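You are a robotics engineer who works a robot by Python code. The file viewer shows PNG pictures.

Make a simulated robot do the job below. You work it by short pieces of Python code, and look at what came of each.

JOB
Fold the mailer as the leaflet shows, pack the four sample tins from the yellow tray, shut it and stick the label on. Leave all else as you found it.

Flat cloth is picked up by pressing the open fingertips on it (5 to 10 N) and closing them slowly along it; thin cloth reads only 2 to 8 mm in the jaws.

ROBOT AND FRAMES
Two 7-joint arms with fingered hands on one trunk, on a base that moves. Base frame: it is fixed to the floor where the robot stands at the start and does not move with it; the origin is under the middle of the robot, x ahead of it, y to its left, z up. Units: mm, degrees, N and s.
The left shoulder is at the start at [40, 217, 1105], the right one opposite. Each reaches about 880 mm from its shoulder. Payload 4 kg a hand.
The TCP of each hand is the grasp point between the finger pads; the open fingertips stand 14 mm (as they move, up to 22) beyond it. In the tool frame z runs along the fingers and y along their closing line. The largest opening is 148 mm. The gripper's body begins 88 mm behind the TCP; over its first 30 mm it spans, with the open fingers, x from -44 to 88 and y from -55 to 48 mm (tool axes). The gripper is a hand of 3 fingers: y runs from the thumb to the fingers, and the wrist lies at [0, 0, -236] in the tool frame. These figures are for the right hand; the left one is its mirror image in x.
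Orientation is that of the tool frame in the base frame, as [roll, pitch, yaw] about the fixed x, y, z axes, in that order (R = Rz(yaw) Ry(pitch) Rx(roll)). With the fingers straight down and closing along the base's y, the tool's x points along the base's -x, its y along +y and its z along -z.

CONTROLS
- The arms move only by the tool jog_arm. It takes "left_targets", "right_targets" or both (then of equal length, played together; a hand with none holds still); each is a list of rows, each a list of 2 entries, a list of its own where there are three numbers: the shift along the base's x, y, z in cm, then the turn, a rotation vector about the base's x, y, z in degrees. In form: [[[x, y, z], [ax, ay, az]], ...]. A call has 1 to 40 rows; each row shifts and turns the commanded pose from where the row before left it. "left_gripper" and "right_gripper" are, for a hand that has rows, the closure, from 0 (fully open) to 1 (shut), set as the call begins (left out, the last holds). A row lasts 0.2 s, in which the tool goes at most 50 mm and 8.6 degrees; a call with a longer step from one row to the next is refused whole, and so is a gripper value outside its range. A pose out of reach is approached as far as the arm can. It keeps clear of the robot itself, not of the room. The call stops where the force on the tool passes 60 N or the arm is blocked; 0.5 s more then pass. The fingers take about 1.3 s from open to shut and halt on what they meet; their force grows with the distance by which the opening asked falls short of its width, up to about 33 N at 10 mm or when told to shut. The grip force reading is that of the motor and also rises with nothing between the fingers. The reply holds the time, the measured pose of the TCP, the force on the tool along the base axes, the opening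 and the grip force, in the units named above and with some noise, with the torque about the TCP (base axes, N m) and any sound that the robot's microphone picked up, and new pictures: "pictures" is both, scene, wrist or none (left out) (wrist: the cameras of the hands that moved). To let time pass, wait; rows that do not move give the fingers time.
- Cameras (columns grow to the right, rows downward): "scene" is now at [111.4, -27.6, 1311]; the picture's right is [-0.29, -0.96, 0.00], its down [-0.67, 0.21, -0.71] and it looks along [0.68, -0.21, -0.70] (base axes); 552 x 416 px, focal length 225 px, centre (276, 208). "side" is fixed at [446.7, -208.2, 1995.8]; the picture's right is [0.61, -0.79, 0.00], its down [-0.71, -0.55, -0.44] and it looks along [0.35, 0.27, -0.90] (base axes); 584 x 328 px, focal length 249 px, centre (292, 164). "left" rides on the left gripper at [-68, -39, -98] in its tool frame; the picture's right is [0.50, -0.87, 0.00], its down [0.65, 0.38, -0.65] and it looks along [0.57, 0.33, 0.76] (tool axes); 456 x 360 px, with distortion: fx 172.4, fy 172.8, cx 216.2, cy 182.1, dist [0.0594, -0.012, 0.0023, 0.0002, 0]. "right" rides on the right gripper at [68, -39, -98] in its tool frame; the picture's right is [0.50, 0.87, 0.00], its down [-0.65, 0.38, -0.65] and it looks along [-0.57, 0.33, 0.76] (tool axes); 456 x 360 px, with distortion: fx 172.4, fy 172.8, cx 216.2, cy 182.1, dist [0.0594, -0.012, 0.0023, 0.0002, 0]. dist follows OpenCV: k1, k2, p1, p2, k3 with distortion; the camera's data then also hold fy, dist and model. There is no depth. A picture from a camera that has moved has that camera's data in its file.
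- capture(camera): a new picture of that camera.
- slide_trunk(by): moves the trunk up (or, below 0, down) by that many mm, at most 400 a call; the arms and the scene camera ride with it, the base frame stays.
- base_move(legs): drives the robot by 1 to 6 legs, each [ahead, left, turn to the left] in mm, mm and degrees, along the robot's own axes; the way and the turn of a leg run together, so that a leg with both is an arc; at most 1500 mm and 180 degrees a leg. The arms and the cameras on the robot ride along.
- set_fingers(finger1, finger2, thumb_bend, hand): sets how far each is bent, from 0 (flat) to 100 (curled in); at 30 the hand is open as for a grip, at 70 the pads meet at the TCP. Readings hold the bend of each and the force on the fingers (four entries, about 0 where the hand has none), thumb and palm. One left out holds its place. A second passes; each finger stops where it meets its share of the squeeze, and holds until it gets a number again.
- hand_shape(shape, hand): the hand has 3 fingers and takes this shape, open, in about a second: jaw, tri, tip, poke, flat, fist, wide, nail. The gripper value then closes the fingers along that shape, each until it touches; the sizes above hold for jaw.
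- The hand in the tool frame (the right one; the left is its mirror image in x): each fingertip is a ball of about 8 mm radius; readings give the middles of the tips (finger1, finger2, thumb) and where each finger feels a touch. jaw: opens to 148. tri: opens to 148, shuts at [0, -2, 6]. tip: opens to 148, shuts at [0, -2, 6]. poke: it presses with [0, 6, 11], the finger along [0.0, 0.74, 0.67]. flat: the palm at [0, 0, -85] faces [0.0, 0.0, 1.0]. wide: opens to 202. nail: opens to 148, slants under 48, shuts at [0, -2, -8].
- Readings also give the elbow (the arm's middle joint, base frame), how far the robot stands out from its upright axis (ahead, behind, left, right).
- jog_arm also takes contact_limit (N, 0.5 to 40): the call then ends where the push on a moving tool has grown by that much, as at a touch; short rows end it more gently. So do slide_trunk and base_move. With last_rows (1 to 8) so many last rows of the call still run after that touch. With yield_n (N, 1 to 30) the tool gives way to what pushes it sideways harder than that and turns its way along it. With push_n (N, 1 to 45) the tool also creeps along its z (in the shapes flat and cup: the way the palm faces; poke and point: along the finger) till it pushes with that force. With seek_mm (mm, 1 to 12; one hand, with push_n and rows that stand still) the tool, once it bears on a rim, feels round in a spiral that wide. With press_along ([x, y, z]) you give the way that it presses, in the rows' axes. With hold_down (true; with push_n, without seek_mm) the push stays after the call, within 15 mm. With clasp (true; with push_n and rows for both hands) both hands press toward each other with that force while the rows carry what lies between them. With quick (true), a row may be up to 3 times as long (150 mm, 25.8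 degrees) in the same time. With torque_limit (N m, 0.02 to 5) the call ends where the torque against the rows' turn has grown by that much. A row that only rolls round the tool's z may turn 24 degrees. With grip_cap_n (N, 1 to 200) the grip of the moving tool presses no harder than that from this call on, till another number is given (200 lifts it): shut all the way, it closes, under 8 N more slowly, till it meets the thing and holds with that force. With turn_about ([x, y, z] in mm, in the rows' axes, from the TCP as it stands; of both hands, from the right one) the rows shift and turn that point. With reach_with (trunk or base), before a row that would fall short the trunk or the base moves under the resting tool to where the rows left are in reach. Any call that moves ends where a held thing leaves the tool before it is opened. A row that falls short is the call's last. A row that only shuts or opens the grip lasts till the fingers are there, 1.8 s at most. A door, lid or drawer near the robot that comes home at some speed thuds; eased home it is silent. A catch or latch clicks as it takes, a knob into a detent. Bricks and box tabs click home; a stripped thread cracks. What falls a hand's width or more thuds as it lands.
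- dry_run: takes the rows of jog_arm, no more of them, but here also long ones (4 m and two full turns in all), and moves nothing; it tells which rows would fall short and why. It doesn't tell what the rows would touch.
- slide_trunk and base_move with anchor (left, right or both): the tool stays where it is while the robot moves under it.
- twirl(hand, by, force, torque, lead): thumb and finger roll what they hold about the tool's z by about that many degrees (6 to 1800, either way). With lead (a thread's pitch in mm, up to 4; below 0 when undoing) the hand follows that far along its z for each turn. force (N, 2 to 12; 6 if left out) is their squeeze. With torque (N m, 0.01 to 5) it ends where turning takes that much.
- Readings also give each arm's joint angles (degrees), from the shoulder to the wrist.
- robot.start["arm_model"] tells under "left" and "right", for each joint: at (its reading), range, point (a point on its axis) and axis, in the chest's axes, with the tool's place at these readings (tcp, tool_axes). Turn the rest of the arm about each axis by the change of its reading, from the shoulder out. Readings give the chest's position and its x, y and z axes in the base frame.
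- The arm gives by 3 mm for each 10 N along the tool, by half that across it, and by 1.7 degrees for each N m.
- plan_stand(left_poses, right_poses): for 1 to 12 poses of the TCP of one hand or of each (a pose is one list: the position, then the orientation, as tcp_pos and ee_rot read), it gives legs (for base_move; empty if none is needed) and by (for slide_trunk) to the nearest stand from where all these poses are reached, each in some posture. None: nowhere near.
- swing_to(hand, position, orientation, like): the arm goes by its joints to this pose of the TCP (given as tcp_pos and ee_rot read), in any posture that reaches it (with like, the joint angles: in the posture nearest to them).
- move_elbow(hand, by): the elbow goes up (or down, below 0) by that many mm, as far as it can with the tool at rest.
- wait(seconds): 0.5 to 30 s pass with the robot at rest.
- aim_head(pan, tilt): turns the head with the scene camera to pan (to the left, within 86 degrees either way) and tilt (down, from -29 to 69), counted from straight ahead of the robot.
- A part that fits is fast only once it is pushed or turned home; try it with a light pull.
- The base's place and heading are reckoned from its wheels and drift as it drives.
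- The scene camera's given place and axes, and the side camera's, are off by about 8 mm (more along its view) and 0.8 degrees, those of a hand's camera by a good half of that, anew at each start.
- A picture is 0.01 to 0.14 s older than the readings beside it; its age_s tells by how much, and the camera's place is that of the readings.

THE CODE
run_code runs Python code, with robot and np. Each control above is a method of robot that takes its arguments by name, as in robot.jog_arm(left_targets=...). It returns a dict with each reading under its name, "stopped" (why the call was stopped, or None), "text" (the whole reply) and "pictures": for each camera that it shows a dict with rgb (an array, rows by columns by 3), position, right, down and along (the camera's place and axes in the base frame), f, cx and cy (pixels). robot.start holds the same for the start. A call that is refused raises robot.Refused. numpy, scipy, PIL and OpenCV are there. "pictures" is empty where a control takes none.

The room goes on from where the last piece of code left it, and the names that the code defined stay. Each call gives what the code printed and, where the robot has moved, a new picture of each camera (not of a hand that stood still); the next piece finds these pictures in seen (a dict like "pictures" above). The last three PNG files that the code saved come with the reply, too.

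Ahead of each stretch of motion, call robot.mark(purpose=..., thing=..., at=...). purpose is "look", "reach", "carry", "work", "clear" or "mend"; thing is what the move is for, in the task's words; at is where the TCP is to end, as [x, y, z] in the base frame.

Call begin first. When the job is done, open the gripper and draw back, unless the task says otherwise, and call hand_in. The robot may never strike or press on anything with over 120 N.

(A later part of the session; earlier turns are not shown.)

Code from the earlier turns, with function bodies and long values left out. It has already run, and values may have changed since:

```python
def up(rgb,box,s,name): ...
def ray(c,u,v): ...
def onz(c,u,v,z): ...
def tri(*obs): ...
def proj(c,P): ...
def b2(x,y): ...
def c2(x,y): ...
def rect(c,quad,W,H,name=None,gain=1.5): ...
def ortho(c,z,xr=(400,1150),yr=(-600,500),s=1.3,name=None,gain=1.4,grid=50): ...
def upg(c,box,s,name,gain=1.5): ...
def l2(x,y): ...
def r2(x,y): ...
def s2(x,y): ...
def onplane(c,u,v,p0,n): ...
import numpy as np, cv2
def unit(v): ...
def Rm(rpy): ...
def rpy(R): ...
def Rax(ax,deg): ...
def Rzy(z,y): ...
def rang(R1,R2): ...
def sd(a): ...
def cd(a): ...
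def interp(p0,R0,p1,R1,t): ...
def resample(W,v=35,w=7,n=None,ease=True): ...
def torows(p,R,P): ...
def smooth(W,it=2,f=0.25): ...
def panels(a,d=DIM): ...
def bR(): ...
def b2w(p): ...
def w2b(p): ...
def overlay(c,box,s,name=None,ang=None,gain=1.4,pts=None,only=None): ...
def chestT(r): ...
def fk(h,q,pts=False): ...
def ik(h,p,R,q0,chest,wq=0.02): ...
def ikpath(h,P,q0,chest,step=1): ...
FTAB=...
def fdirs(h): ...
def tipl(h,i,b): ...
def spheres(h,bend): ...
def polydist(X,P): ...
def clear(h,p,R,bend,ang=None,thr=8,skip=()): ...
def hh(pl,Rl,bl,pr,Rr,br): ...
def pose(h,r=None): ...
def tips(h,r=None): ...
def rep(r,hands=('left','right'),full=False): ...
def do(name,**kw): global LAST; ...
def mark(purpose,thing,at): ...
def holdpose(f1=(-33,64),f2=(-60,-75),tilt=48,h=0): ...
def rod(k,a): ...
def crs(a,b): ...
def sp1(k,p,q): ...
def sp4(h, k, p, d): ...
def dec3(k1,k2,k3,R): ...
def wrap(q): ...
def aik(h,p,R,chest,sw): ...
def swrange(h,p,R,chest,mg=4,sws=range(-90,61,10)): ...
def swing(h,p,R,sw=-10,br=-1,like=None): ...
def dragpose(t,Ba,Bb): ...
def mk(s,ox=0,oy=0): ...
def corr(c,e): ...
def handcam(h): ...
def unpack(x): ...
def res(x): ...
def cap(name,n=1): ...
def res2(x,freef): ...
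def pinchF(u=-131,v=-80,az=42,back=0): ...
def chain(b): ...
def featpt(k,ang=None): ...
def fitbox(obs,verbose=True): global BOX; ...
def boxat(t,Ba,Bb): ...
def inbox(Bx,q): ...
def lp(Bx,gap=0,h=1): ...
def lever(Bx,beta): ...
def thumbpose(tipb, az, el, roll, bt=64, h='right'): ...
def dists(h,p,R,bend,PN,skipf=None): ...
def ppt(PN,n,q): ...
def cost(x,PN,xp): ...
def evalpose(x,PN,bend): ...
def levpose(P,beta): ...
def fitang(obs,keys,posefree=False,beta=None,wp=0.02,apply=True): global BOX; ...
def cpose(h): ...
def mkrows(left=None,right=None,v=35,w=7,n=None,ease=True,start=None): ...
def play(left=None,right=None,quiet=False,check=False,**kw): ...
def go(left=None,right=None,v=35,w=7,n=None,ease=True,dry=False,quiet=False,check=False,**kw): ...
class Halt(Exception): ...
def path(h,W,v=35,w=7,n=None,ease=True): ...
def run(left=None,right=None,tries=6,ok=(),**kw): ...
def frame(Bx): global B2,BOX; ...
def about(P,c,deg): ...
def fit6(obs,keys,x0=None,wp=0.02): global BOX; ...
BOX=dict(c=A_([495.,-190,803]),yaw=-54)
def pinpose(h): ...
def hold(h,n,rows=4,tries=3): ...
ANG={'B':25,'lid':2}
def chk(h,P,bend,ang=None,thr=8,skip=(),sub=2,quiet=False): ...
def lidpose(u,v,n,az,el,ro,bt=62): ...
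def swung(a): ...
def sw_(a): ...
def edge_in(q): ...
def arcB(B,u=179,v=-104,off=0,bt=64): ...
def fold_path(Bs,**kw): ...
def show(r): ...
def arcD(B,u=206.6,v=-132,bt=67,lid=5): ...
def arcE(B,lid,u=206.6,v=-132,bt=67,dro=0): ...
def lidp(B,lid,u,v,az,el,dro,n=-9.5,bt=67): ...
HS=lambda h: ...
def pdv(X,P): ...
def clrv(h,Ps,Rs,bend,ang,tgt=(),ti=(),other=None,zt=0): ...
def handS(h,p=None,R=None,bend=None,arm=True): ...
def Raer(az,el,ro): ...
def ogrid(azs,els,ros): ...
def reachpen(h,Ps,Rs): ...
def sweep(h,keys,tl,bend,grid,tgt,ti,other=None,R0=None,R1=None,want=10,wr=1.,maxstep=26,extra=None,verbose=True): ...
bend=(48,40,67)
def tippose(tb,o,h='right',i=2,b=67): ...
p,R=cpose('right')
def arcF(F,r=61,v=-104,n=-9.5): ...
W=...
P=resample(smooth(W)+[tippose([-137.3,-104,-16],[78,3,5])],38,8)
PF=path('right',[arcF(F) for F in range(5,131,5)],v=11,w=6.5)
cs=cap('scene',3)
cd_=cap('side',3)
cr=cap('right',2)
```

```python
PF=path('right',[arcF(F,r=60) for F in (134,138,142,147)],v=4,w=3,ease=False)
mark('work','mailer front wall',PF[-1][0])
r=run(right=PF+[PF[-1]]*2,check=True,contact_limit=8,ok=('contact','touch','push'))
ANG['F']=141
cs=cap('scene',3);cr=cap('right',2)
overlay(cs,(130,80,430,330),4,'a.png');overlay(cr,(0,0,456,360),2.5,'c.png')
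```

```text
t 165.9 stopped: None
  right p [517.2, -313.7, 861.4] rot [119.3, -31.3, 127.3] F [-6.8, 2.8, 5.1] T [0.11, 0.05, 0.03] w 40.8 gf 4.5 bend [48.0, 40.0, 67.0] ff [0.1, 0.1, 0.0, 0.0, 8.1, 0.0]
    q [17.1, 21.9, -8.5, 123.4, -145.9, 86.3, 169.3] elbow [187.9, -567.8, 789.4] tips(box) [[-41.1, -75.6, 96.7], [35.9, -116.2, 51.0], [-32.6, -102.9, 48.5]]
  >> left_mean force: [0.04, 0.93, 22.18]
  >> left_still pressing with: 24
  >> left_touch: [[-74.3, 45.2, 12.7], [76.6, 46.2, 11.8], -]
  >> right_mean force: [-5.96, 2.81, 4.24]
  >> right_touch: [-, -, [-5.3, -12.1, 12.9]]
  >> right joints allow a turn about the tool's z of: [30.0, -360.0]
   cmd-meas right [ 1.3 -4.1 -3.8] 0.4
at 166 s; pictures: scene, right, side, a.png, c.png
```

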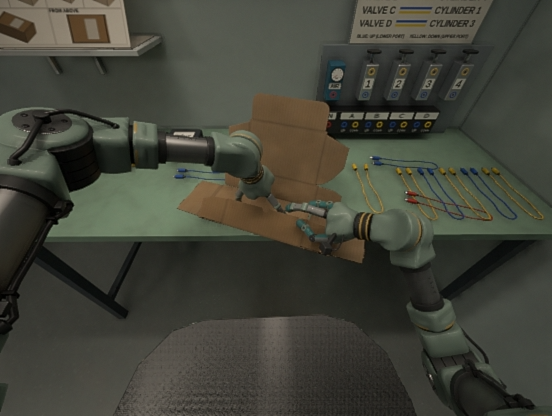

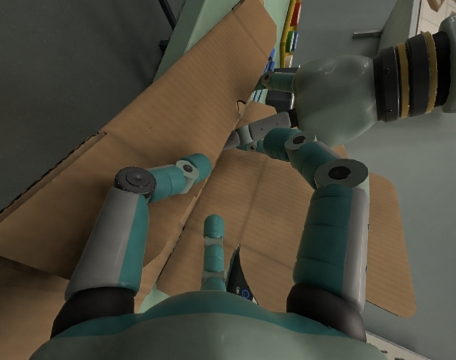

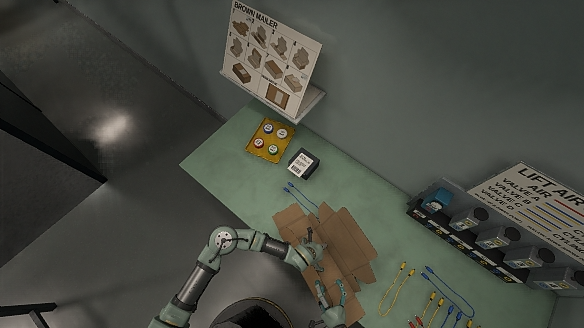

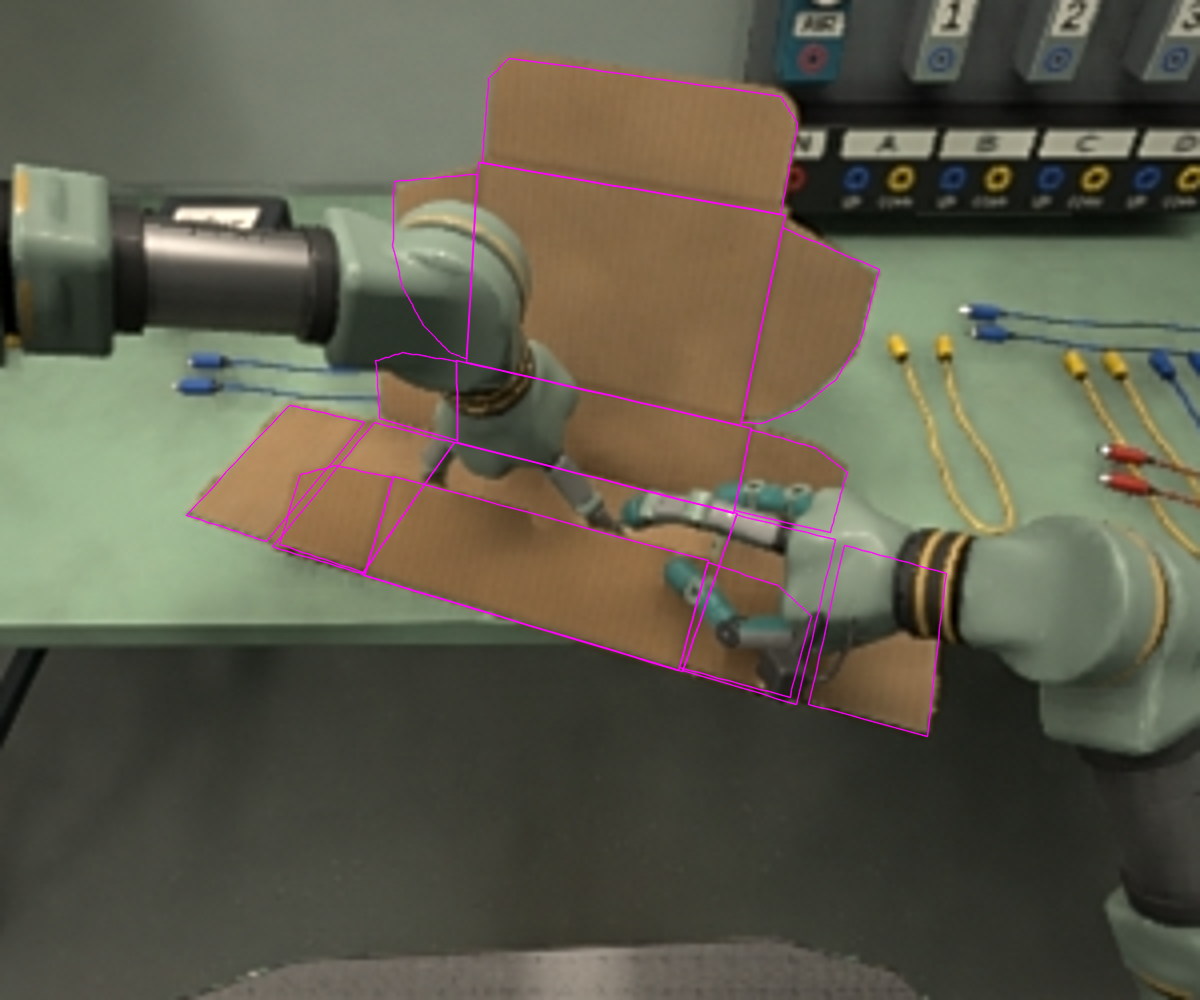

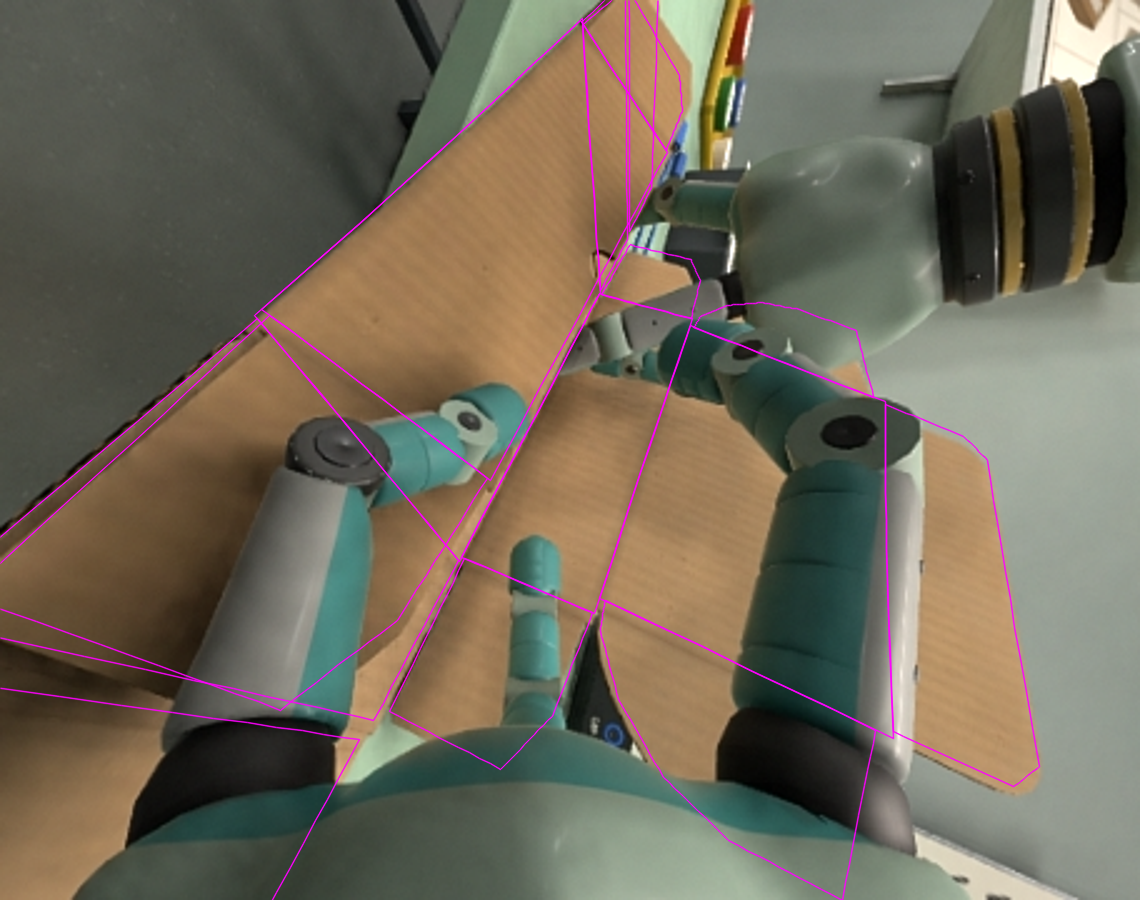

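```python
PF=path('right',[arcF(F,r=60) for F in (150,153)],v=3.5,w=3,ease=False)
r=run(right=PF+[PF[-1]]*3,check=True,contact_limit=6,ok=('contact','touch','push'))
cr=cap('right',2);ANG['F']=143;overlay(cr,(0,0,456,360),2.5,'c.png')
PF=path('right',[arcF(F,r=60) for F in range(140,85,-6)]+[arcF(80,r=60,n=-16)],v=14,w=6.5)
mark('clear','mailer front wall',PF[-1][0])
r=run(right=PF,check=True)
ANG['F']=84
cs=cap('scene',3);cd_=cap('side',3);cr=cap('right',2)
overlay(cs,(130,80,430,330),4,'a.png');overlay(cr,(0,0,456,360),2.5,'b.png')
```

```text
t 167.1 stopped: None
  right p [519.9, -315.5, 858.4] rot [119.3, -31.6, 127.6] F [-9.4, 4.3, 8.1] T [0.1, 0.12, 0.07] w 39.1 gf 5.8 bend [48.0, 40.0, 67.0] ff [0.1, 0.1, 0.0, 0.0, 12.1, 0.0]
    q [17.1, 21.8, -8.3, 122.1, -145.1, 85.7, 168.2] elbow [186.6, -566.2, 786.5] tips(box) [[-37.9, -76.4, 93.8], [39.2, -116.5, 47.7], [-28.0, -104.7, 47.8]]
  >> left_mean force: [0.79, -0.02, 23.25]
  >> left_still pressing with: 24
  >> left_touch: [[-73.8, 45.1, 12.7], [76.0, 44.5, 12.2], -]
  >> right_mean force: [-9.06, 3.6, 7.74]
  >> right_touch: [-, -, [-5.0, -10.5, 11.8]]
  >> right joints allow a turn about the tool's z of: [30.0, -360.0]
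   cmd-meas right [ 2.3 -3.8 -5.7] 0.7
t 169.3 stopped: None
  right p [450.8, -291.3, 872.7] rot [98.6, -26.8, 143.3] F [0.3, 0.5, -0.8] T [0.01, 0.0, 0.03] w 39.8 gf 0.2 bend [48.0, 40.0, 67.0] ff [0.0, 0.0, 0.0, 0.0, 0.0, 0.1]
    q [1.1, 16.3, -1.9, 129.8, -128.9, 71.3, 150.1] elbow [96.2, -536.0, 755.7] tips(box) [[-120.9, -93.0, 110.1], [-32.6, -114.0, 72.2], [-100.1, -106.3, 60.2]]
  >> left_still pressing with: 24
  >> left_touch: [[-74.5, 45.5, 13.0], [75.0, 43.7, 13.3], -]
  >> right joints allow a turn about the tool's z of: [30.0, -360.0]
   cmd-meas right [-1.3 -1.1  0.5] 0.4
at 169 s; pictures: scene, right, side, c.png, a.png, b.png
```

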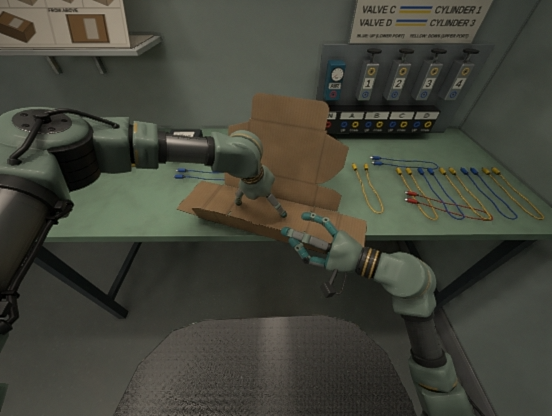

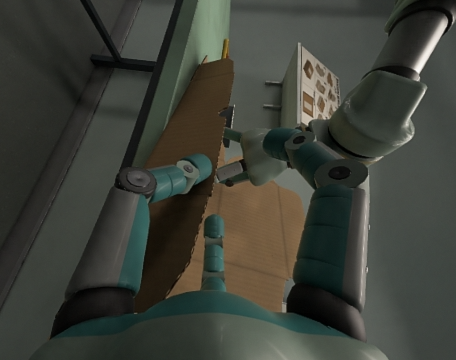

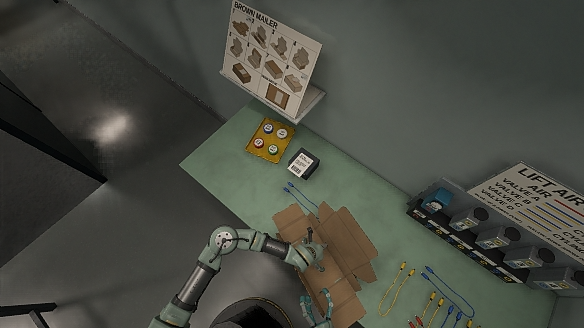

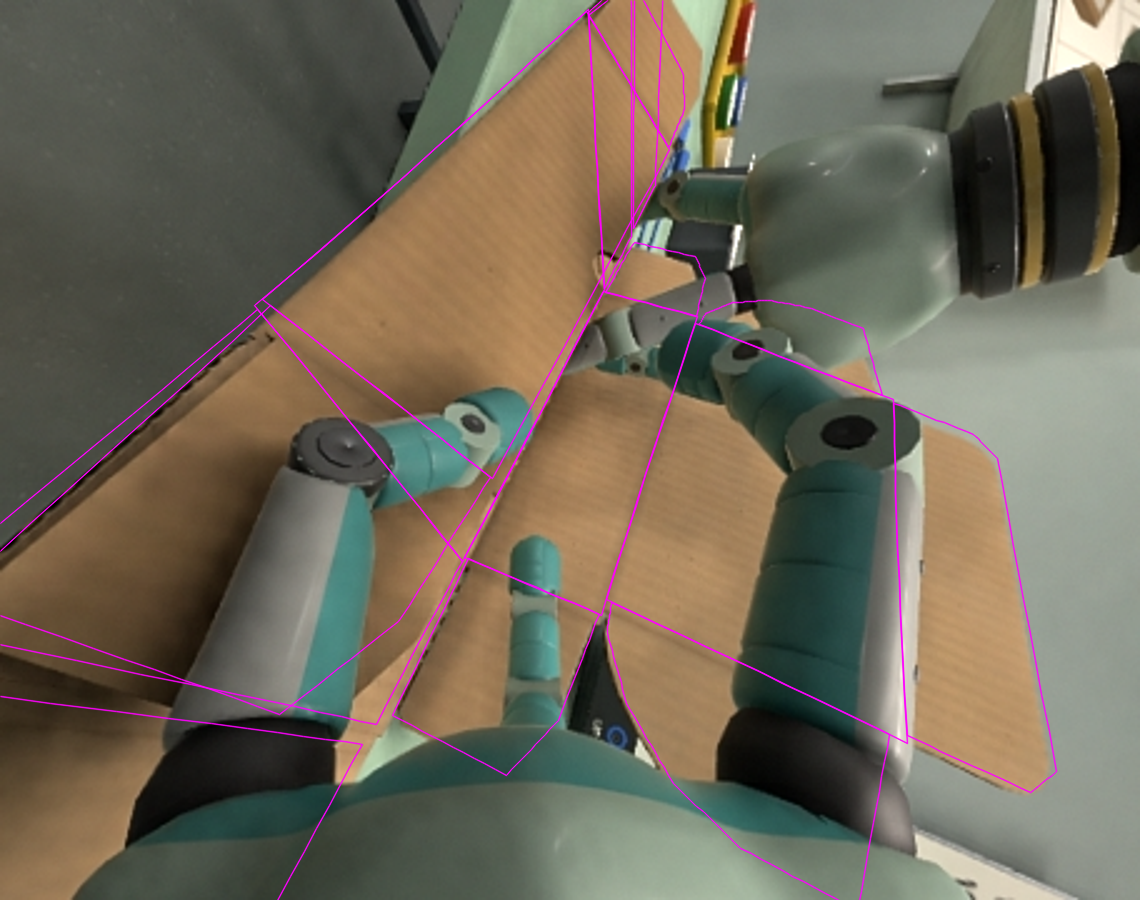

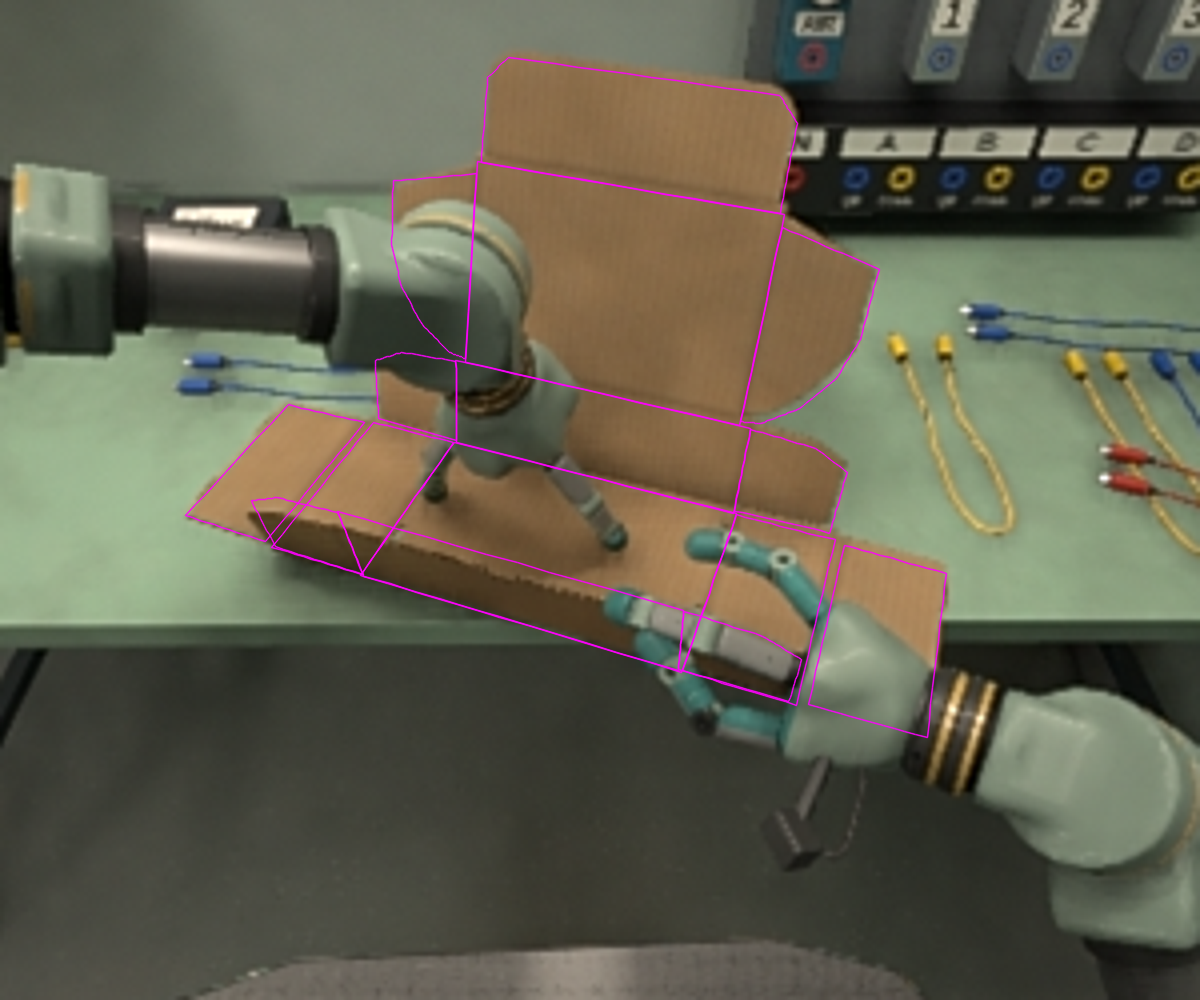

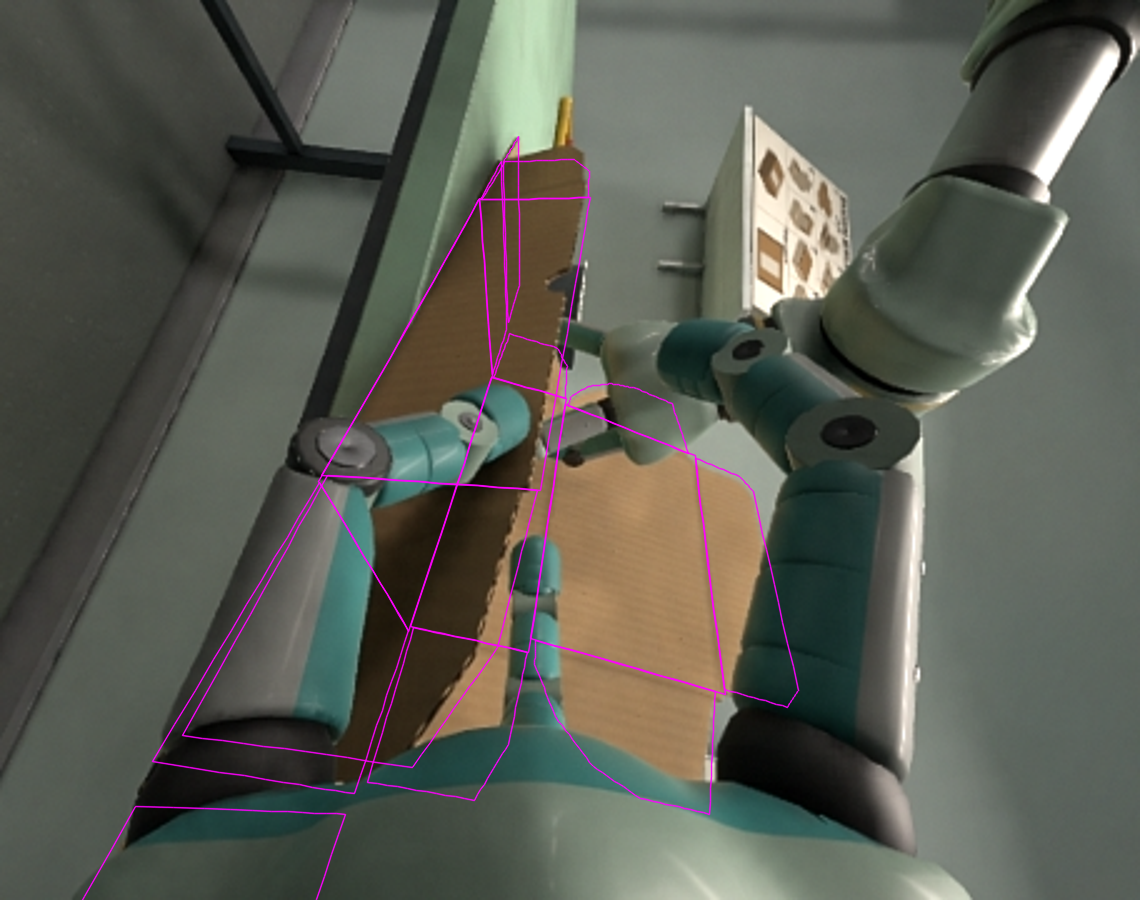

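```python
overlay(cs,(165,85,380,275),5.5,'a.png',ang=False,gain=1.6);overlay(cd_,(262,190,392,328),8,'b.png',ang=False,gain=1.6)
```

```text
at 169 s; pictures: a.png, b.png
```

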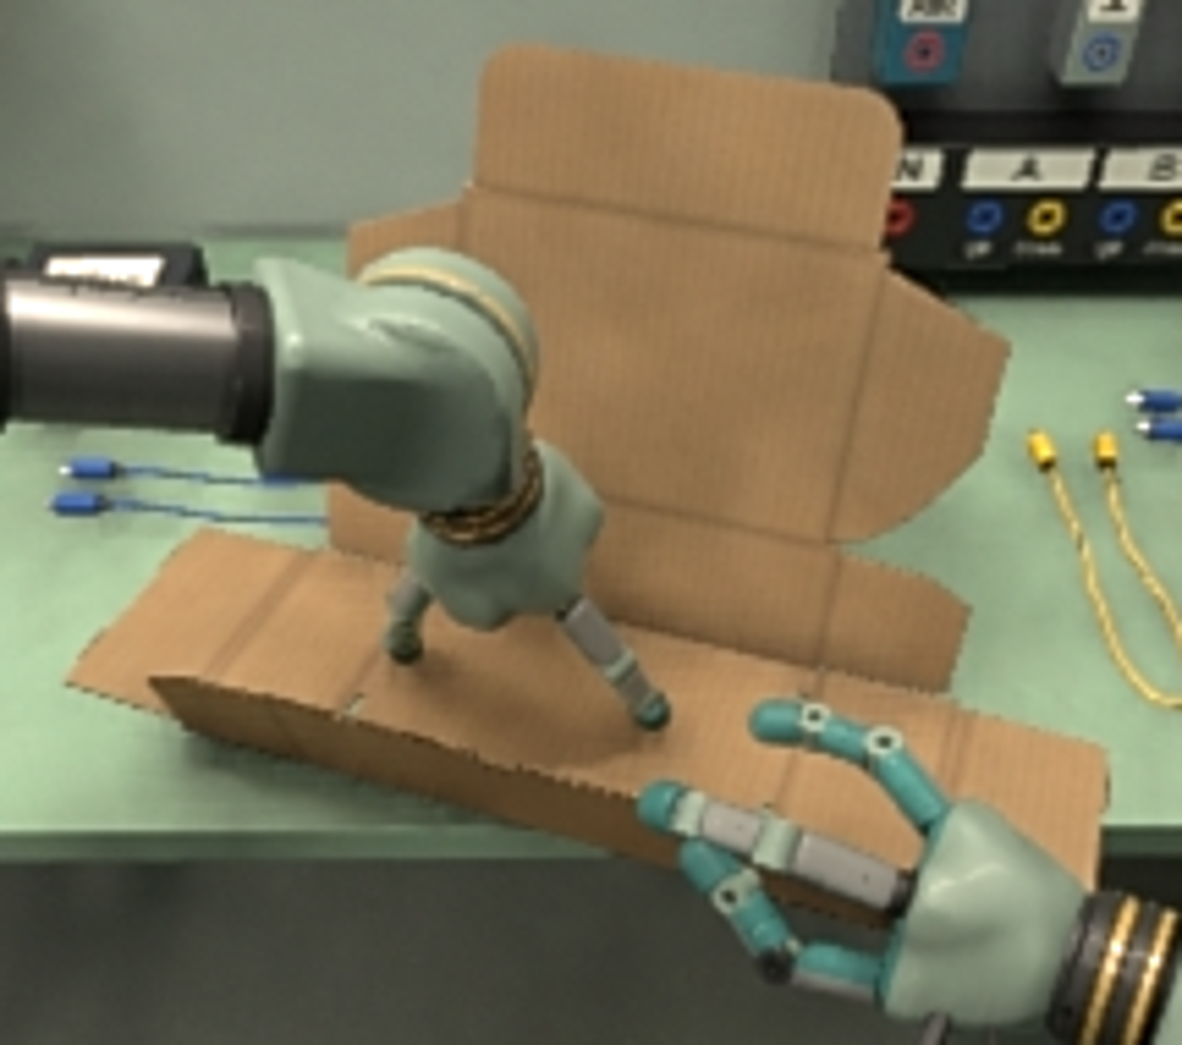

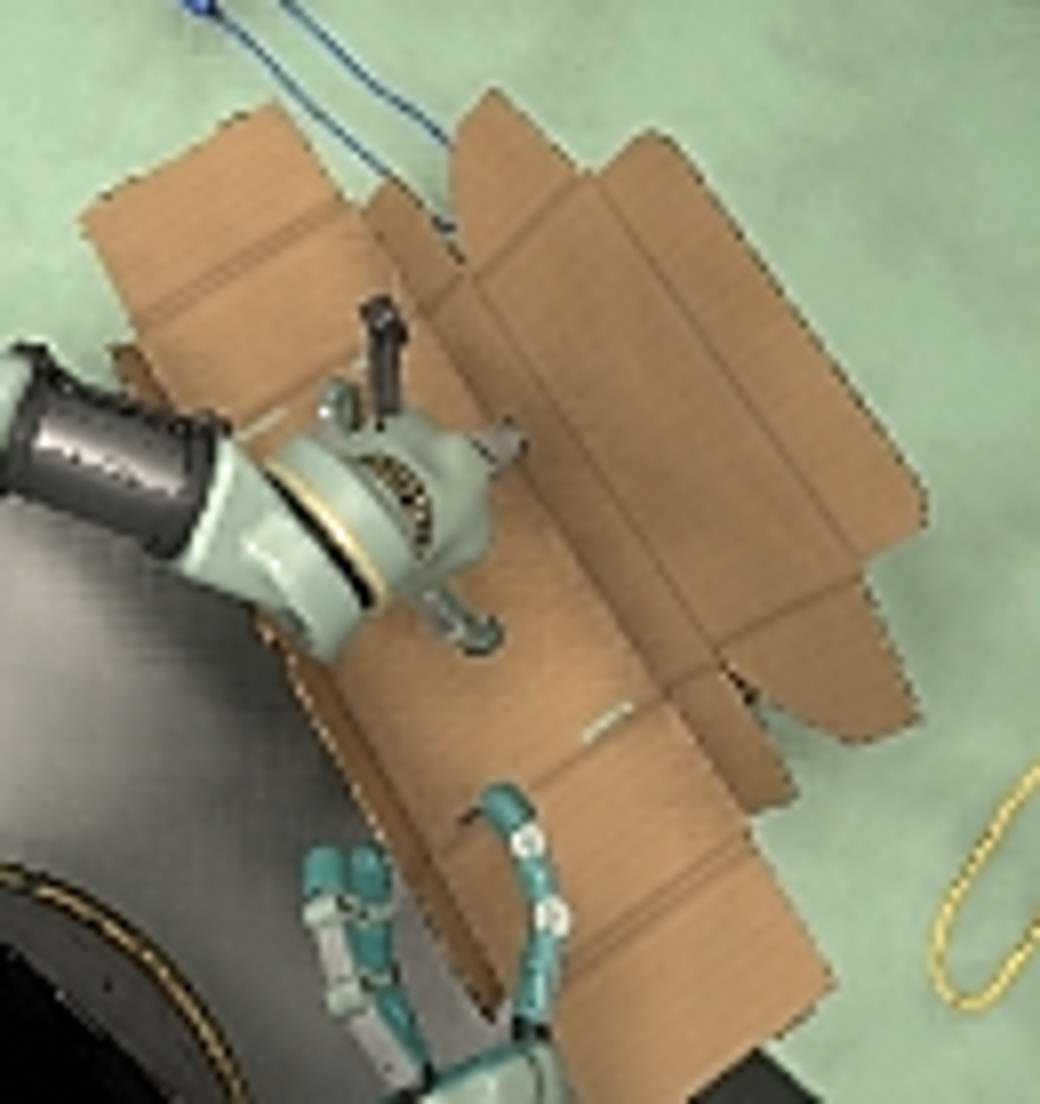

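```python
obs=[(cs,mk(5.5,165,85),{'I_FL':(65,685),'I_BL':(198,529),'I_BR':(1103,748),'E_FL':(147,679),'Es_FL':(186,730),'Lf_L':(466,186),'Lf_R':(886,250),'Df_R':(1011,347),'Df_L':(350,226),'E_BR':(971,608),'Es_BR':(949,690),'C_BR':(818,670),'Lh_R':(832,545)}),
     (cd_,mk(8,262,190),{'I_FL':(80,217),'I_BL':(277,100),'I_BR':(835,988),'Df_L':(494,87),'Df_R':(922,718),'Lf_L':(591,175),'Lf_R':(860,572),'E_BR':(798,800),'E_BL':(390,175),'E_FL':(109,345),'C_BR':(665,695),'C_FR':(440,858),'E_FR':(493,1018),'So_BR':(632,706),'Si_BR':(583,742),'So_FL':(239,437)})]
x=fitang(obs,['B','lid','F','FL','BR','BL','FR'],posefree=True);frame(dict(c=BOX['c'],yaw=BOX['yaw']));print(BOX,w2b(tips('left')))
OT=handS('left')
grid=ogrid(range(30,151,10),range(0,61,10),range(-90,91,15))
Es=[0,15,30,45,60,75,90,105,120,132,142]
for ear,s in (('FR',-1),('BR',1)):
  for i in (2,1,0):
    keys=[(b2w(ppt(panels({**ANG,ear:E}),ear,[s*(76.3+32),-117-56,-9.5])),{**ANG,ear:E,**({'FR':80} if ear=='BR' else {})}) for E in Es]
    print(ear,i,end=' ');sweep('right',keys,tipl('right',i,bend[i]),bend,grid,(ear,),(i,),OT,R0=pose('right')[1])
```

```text
{'B': 75.0, 'lid': -5.2, 'F': 76.9, 'FL': -2.9, 'BR': -4.2, 'BL': -2.5, 'FR': -2.8} dpose [ 2.5 -2.3  0.8  0. ] rms 0.56
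{'c': array([ 584.1, -229.7,  803. ]), 'yaw': np.float64(-21.816586129551748)} [[ 13.1 101.4   9.4]
 [ 10.3 -41.7   9. ]
 [ 55.2  29.5  31.2]]
FR 2 (48, 40, 67) cost 11 [100, 10, 30]:9(f2.2) [100, 10, 30]:9(f2.1) [100, 10, 30]:8(f2.1) [100, 10, 30]:9(tip0) [100, 10, 30]:8(tip0) [100, 10, 30]:8(tip0) [100, 10, 30]:8(tip0) [100, 10, 30]:9(tip0) [100, 10, 30]:10(f0.2) [100, 10, 30]:11(f0.2) [100, 10, 30]:11(f0.2)
FR 1 (48, 40, 67) cost 13 [90, 10, 30]:8(f1.1) [90, 10, 30]:10(f1.2) [90, 10, 30]:12(f1.2) [90, 10, 30]:13(f1.2) [90, 10, 30]:14(f1.2) [90, 10, 30]:14(f1.2) [90, 10, 30]:13(tip2) [90, 10, 30]:6(tip2) [90, 10, 30]:9(tip2) [90, 10, 30]:13(f1.2) [90, 10, 30]:12(f1.2)
FR 0 (48, 40, 67) cost 18 [80, 30, -30]:7(f0.1) [80, 30, -30]:11(f0.2) [80, 30, -30]:12(f0.2) [80, 30, -30]:13(f0.2) [80, 30, -30]:13(f0.2) [80, 30, -30]:14(f0.2) [80, 30, -30]:14(f0.2) [80, 30, -30]:13(f0.2) [80, 30, -30]:13(f0.2) [80, 30, -30]:12(f0.2) [80, 30, -30]:11(f0.2)
BR 2 (48, 40, 67) cost 45 [100, 20, 30]:8(f2.1) [100, 20, 30]:10(f2.2) [100, 20, 30]:11(f2.2) [100, 20, 30]:13(f2.2) [100, 20, 45]:13(f2.2) [100, 20, 45]:11(tip1) [100, 20, 60]:6(tip1) [100, 20, 60]:5(f1.2) [100, 20, 60]:8(f1.2) [100, 20, 60]:12(tip1) [100, 20, 60]:9(body-120)
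BR 1 (48, 40, 67) cost 16 [100, 10, 90]:9(f1.2) [100, 10, 90]:11(f1.2) [100, 10, 90]:12(f1.2) [100, 10, 90]:13(f1.2) [100, 10, 90]:14(f1.2) [100, 10, 90]:14(f1.2) [100, 10, 90]:15(f1.2) [100, 10, 90]:14(f1.2) [100, 10, 90]:13(f1.2) [100, 10, 90]:13(f1.2) [100, 10, 90]:12(f1.2)
BR 0 (48, 40, 67) cost 92 [100, 30, -30]:3(f0.1) [100, 30, -30]:8(f0.1) [90, 30, -30]:10(f0.2) [90, 40, -15]:11(f0.2) [80, 40, -15]:11(f0.2) [70, 40, -15]:12(f0.2) [60, 40, -15]:12(f0.2) [60, 40, 0]:10(tip2) [60, 40, 0]:9(tip2) [60, 40, 0]:8(tip2) [60, 40, 0]:6(tip2)
at 169 s; pictures: none, as the robot has not moved
```

```python
FTAB[22]=[(35,-88),(67,-49),(84,-19),(91,2)];FTAB.pop(15,None);FTAB[0]=[(35,-88),(74,-56),(98,-30),(109,-12)]
def earkey(ear,E,hgt=27,d=57,n=-9.5,wall=None):
    a={**ANG,ear:E}
    if wall is not None: a[ear[0]]=wall
    s=-1 if ear[0]=='F' else 1;t=1 if ear[1]=='L' else -1
    return ppt(panels(a),ear,[s*(76.3+hgt),t*(117+d),n]),a
grid=ogrid(range(70,121,5),range(5,46,5),range(10,81,10))
K=[earkey('FR',E) for E in Es]
O,_=sweep('right',[(b2w(t),a) for t,a in K],tipl('right',2,67),bend,grid,('FR',),(2,),OT,R0=pose('right')[1],want=11)
print([t.round().tolist() for t,a in K])
```

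```text
(48, 40, 67) cost 37 [90, 5, 30]:10(tip0) [90, 5, 30]:8(tip0) [85, 5, 50]:7(tip0) [85, 5, 50]:9(f2.1) [85, 5, 50]:10(tip0) [90, 5, 50]:11(tip0) [90, 5, 50]:12(tip0) [90, 5, 50]:13(tip0) [90, 5, 50]:12(f2.2) [90, 5, 50]:11(f2.2) [95, 5, 50]:9(f2.1)
[[-92.0, -174.0, 24.0], [-77.0, -175.0, 28.0], [-63.0, -171.0, 31.0], [-50.0, -164.0, 34.0], [-39.0, -154.0, 36.0], [-31.0, -141.0, 38.0], [-27.0, -126.0, 39.0], [-26.0, -111.0, 39.0], [-30.0, -97.0, 39.0], [-35.0, -86.0, 37.0], [-41.0, -78.0, 36.0]]
at 169 s; pictures: none, as the robot has not moved
```

```python
bend=(24,40,67)
grid=ogrid(range(70,121,5),range(5,41,5),range(10,81,10))
K=[earkey('FR',E,hgt=29) for E in Es]
O,_=sweep('right',[(b2w(t),a) for t,a in K],tipl('right',2,67),bend,grid,('FR',),(2,),OT,R0=pose('right')[1],want=12)
A0=dict(ANG);ANG['FR']=77
K=[earkey('BR',E,hgt=29) for E in Es]
O,_=sweep('right',[(b2w(t),a) for t,a in K],tipl('right',1,40),bend,grid,('BR',),(1,),OT,R0=pose('right')[1],want=12)
grid=ogrid(range(70,121,5),range(5,41,5),range(10,111,10))
O,_=sweep('right',[(b2w(t),a) for t,a in K],tipl('right',1,40),bend,grid,('BR',),(1,),OT,R0=pose('right')[1],want=12)
ANG.update(A0)
```

```text
(24, 40, 67) cost 5 [85, 15, 30]:11(f2.2) [85, 15, 30]:12(f2.2) [85, 15, 30]:12(f2.1) [90, 15, 30]:13(f2.1) [90, 15, 30]:15(f2.2) [90, 15, 30]:15(f2.2) [90, 15, 30]:15(f2.2) [90, 15, 30]:14(f2.2) [90, 15, 30]:13(f2.2) [90, 15, 30]:12(f2.2) [90, 15, 30]:11(f2.2)
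(24, 40, 67) cost 43 [115, 10, 80]:11(f1.2) [115, 10, 80]:12(f1.2) [115, 10, 80]:13(f1.2) [115, 10, 80]:14(f1.2) [115, 10, 80]:14(f1.2) [115, 10, 80]:14(f1.2) [115, 10, 80]:11(tip2) [100, 30, 80]:8(f2.2) [100, 30, 80]:11(f2.1) [100, 30, 80]:12(f1.2) [100, 30, 80]:12(f1.2)
(24, 40, 67) cost 18 [110, 10, 90]:10(f1.2) [110, 10, 90]:11(f1.2) [110, 10, 90]:13(f1.2) [110, 10, 90]:14(f1.2) [110, 10, 90]:14(f1.2) [110, 10, 90]:14(f1.2) [110, 10, 90]:14(f1.2) [110, 10, 90]:14(f1.2) [110, 10, 90]:13(f1.2) [110, 10, 90]:12(f1.2) [110, 10, 90]:11(f1.2)
at 169 s; pictures: none, as the robot has not moved
```

```python
ANG['FR']=77
grid=ogrid(range(60,126,5),range(10,56,5),range(-50,41,10))
K=[earkey('BR',E,hgt=29) for E in Es]
for bd in [(24,40,67),(40,24,60),(24,24,55)]:
    O,_=sweep('right',[(b2w(t),a) for t,a in K],tipl('right',2,bd[2]),bd,grid,('BR',),(2,),OT,R0=pose('right')[1],want=12)
O,_=sweep('right',[(b2w(t),a) for t,a in K],tipl('right',1,40),bend,ogrid(range(60,126,5),range(10,56,5),range(0,61,10)),('BR','FR'),(1,2),OT,R0=pose('right')[1],want=12)
ANG.update(A0)
```

```text
(24, 40, 67) cost 52 [95, 25, 0]:9(f2.2) [95, 25, 0]:11(f2.2) [95, 25, 0]:11(f1.2) [100, 20, -20]:10(f1.2) [100, 20, -20]:12(cam) [105, 25, -10]:11(f1.2) [110, 30, 0]:11(f1.1) [110, 35, 0]:14(f2.2) [110, 35, 0]:11(f1.1) [105, 40, -10]:12(f2.2) [105, 40, -10]:10(f1.2)
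(40, 24, 60) cost 13 [100, 10, 40]:8(f2.2) [100, 10, 40]:10(f2.2) [100, 10, 40]:12(f2.2) [100, 10, 40]:13(f2.2) [100, 10, 40]:14(f2.2) [100, 10, 40]:14(f2.2) [100, 10, 40]:15(f2.2) [100, 10, 40]:15(f2.2) [100, 10, 40]:14(f2.2) [100, 10, 40]:13(f2.2) [100, 10, 40]:12(f2.2)
(24, 24, 55) cost 14 [100, 10, 40]:9(f2.2) [100, 10, 40]:10(f2.2) [100, 10, 40]:12(f2.2) [95, 10, 40]:13(f2.2) [95, 10, 40]:14(f2.2) [95, 10, 40]:14(f2.2) [95, 10, 40]:15(f2.2) [95, 10, 40]:15(f2.2) [95, 10, 40]:14(f2.2) [95, 10, 40]:13(f2.2) [95, 10, 40]:13(f2.2)
(24, 40, 67) cost 39 [125, 30, 40]:10(f1.2) [125, 30, 40]:12(f1.2) [125, 30, 40]:12(f1.2) [125, 30, 40]:13(f1.2) [125, 30, 40]:13(f1.2) [125, 30, 40]:13(f1.2) [125, 30, 40]:13(f1.2) [125, 30, 40]:12(f1.2) [125, 35, 30]:11(f1.2) [125, 40, 20]:10(f1.1) [125, 40, 20]:7(f1.1)
at 169 s; pictures: none, as the robot has not moved
```

```python
bend=(24,30,64)
def earpose(ear,E,o,hgt=29,d=57,n=-9.5,h='right',i=2,b=64): return tippose(earkey(ear,E,hgt,d,n)[0],o,h,i,b)
def evalsweep(ear,ofun,Es_,h='right',i=2,**kw):
    for E in Es_:
        t,a=earkey(ear,E,**kw);R=Raer(*ofun(E));p=b2w(t)-R@tipl(h,i,bend[i])
        c,am,N=clrv(h,p[None],R[None],bend,a,(ear,),(i,),OT);print(E,int(c[0]),N[am[0]],end=' | ')
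    print()
oF=lambda E:[np.interp(E,[0,60],[83,90]),14,28]
evalsweep('FR',oF,Es,hgt=29)
ANG['FR']=77
oB=lambda E:[100,12,35]
evalsweep('BR',oB,Es,hgt=29)
print(w2b(tips('right')))
ANG.update(A0)
p,R=cpose('right')
Wa=[(p,R),tippose([-106,-140,42],[81,10,27],b=64),earpose('FR',-3,oF(0),n=-16)]
Pa=resample(smooth(Wa),25,7);chk('right',Pa,bend,thr=9)
Ws=[earpose('FR',E,oF(E)) for E in range(0,146,5)]
Ps=resample([Pa[-1]]+Ws,15,7)
Wb=[Ws[-1]]+[earpose('FR',E,oF(E),n=-10) for E in (130,110,90)]+[tippose([-20,-165,38],[92,13,30],b=64),tippose([10,-212,34],[95,12,32],b=64),tippose([112,-214,28],[100,12,35],b=64),earpose('BR',-4,oB(0),n=-17)]
Pb=resample(smooth(Wb),28,7);chk('right',Pb[3:],bend,{**ANG,'FR':77},thr=9)
print(robot.dry_run(right_targets=torows(p,R,Pa+Ps+Pb))['text'],len(Pa),len(Ps),len(Pb))
```

```text
0 11 f2.2 | 15 12 f2.2 | 30 13 f2.1 | 45 14 f2.2 | 60 14 f2.2 | 75 15 f2.2 | 90 15 f2.2 | 105 14 f2.2 | 120 13 f2.2 | 132 12 f2.2 | 142 11 f2.2 | 
0 7 f2.1 | 15 8 f2.1 | 30 11 f2.2 | 45 13 f2.2 | 60 14 f2.2 | 75 14 f2.2 | 90 15 f2.2 | 105 15 f2.2 | 120 13 f1.0 | 132 12 f1.0 | 142 12 f1.0 | 
[[-125.4  -90.1  110.1]
 [ -37.4 -112.4   72.2]
 [-104.8 -103.7   60.2]]
  chk right 5 {'FR:tip2': (7.2, 4.0), 'FR:f2.2': (8.4, 4.0)}
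  chk right 8 {'BR:tip1': (-4.8, 1.5), 'BR:f1.2': (-1.0, 1.5), 'table:f2.1': (4.3, 7.0), 'BR:f2.2': (5.8, 7.0), 'BR:tip2': (6.5, 5.5), 'table:f2.0': (7.7, 7.0)}
every row is in reach
right fingertips at the last pose, as now bent (base frame): [[610.0, -415.0, 886.0], [691.0, -443.0, 836.0], [622.0, -431.0, 834.0]] 5 12 11
at 169 s; pictures: scene, side
```

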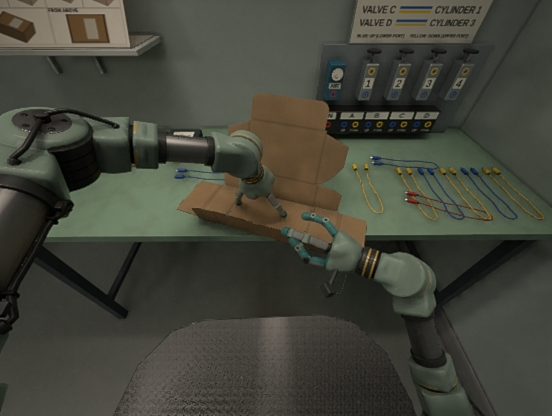

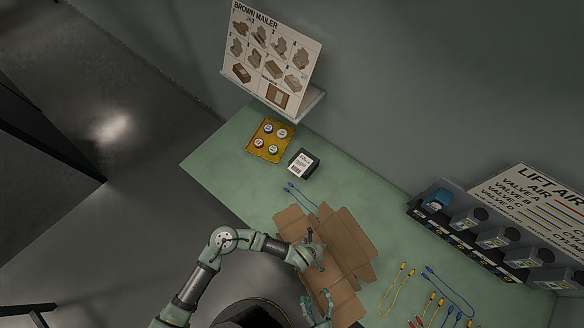

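```python
mark('reach','mailer right front ear',Pa[-1][0])
r=do('set_fingers',finger1=24,finger2=30,thumb_bend=64,hand='right')
mark('work','mailer right front ear',Ws[-1][0])
r=run(right=Pa+Ps+[Ps[-1]]*2,check=True)
ANG['FR']=140
cs=cap('scene',3);cd_=cap('side',3);cr=cap('right',2)
overlay(cs,(165,85,380,275),5.5,'a.png');overlay(cd_,(262,190,392,328),8,'b.png');overlay(cr,(0,0,456,360),2.5,'c.png')
```

```text
t 175.0 stopped: None
  right p [525.2, -289.2, 859.6] rot [105.9, -27.1, 150.7] F [0.9, -0.4, -0.7] T [-0.04, 0.0, 0.01] w 98.5 gf 0.1 bend [24.0, 30.0, 37.0] ff [0.0, 0.0, 0.0, 0.0, 0.5, 0.1]
    q [19.1, 22.3, -10.3, 109.0, -119.6, 77.4, 141.6] elbow [198.0, -569.8, 794.3] tips(box) [[-79.4, -56.0, 128.5], [49.1, -71.3, 57.9], [-50.2, -74.3, 21.4]]
  >> left_mean force: [-0.36, 0.87, 24.56]
  >> left_still pressing with: 24
  >> left_touch: [[-74.5, 45.1, 12.5], [76.1, 43.8, 13.0], -]
  >> right_mean force: [0.25, -0.48, 0.4]
  >> right_touch: [-, -, [4.7, -40.5, 20.7]]
  >> right joints allow a turn about the tool's z of: [50.0, -320.0]
   cmd-meas right [-2.8 -2.5 -0.1] 0.1
at 175 s; pictures: scene, right, side, a.png, b.png, c.png
```

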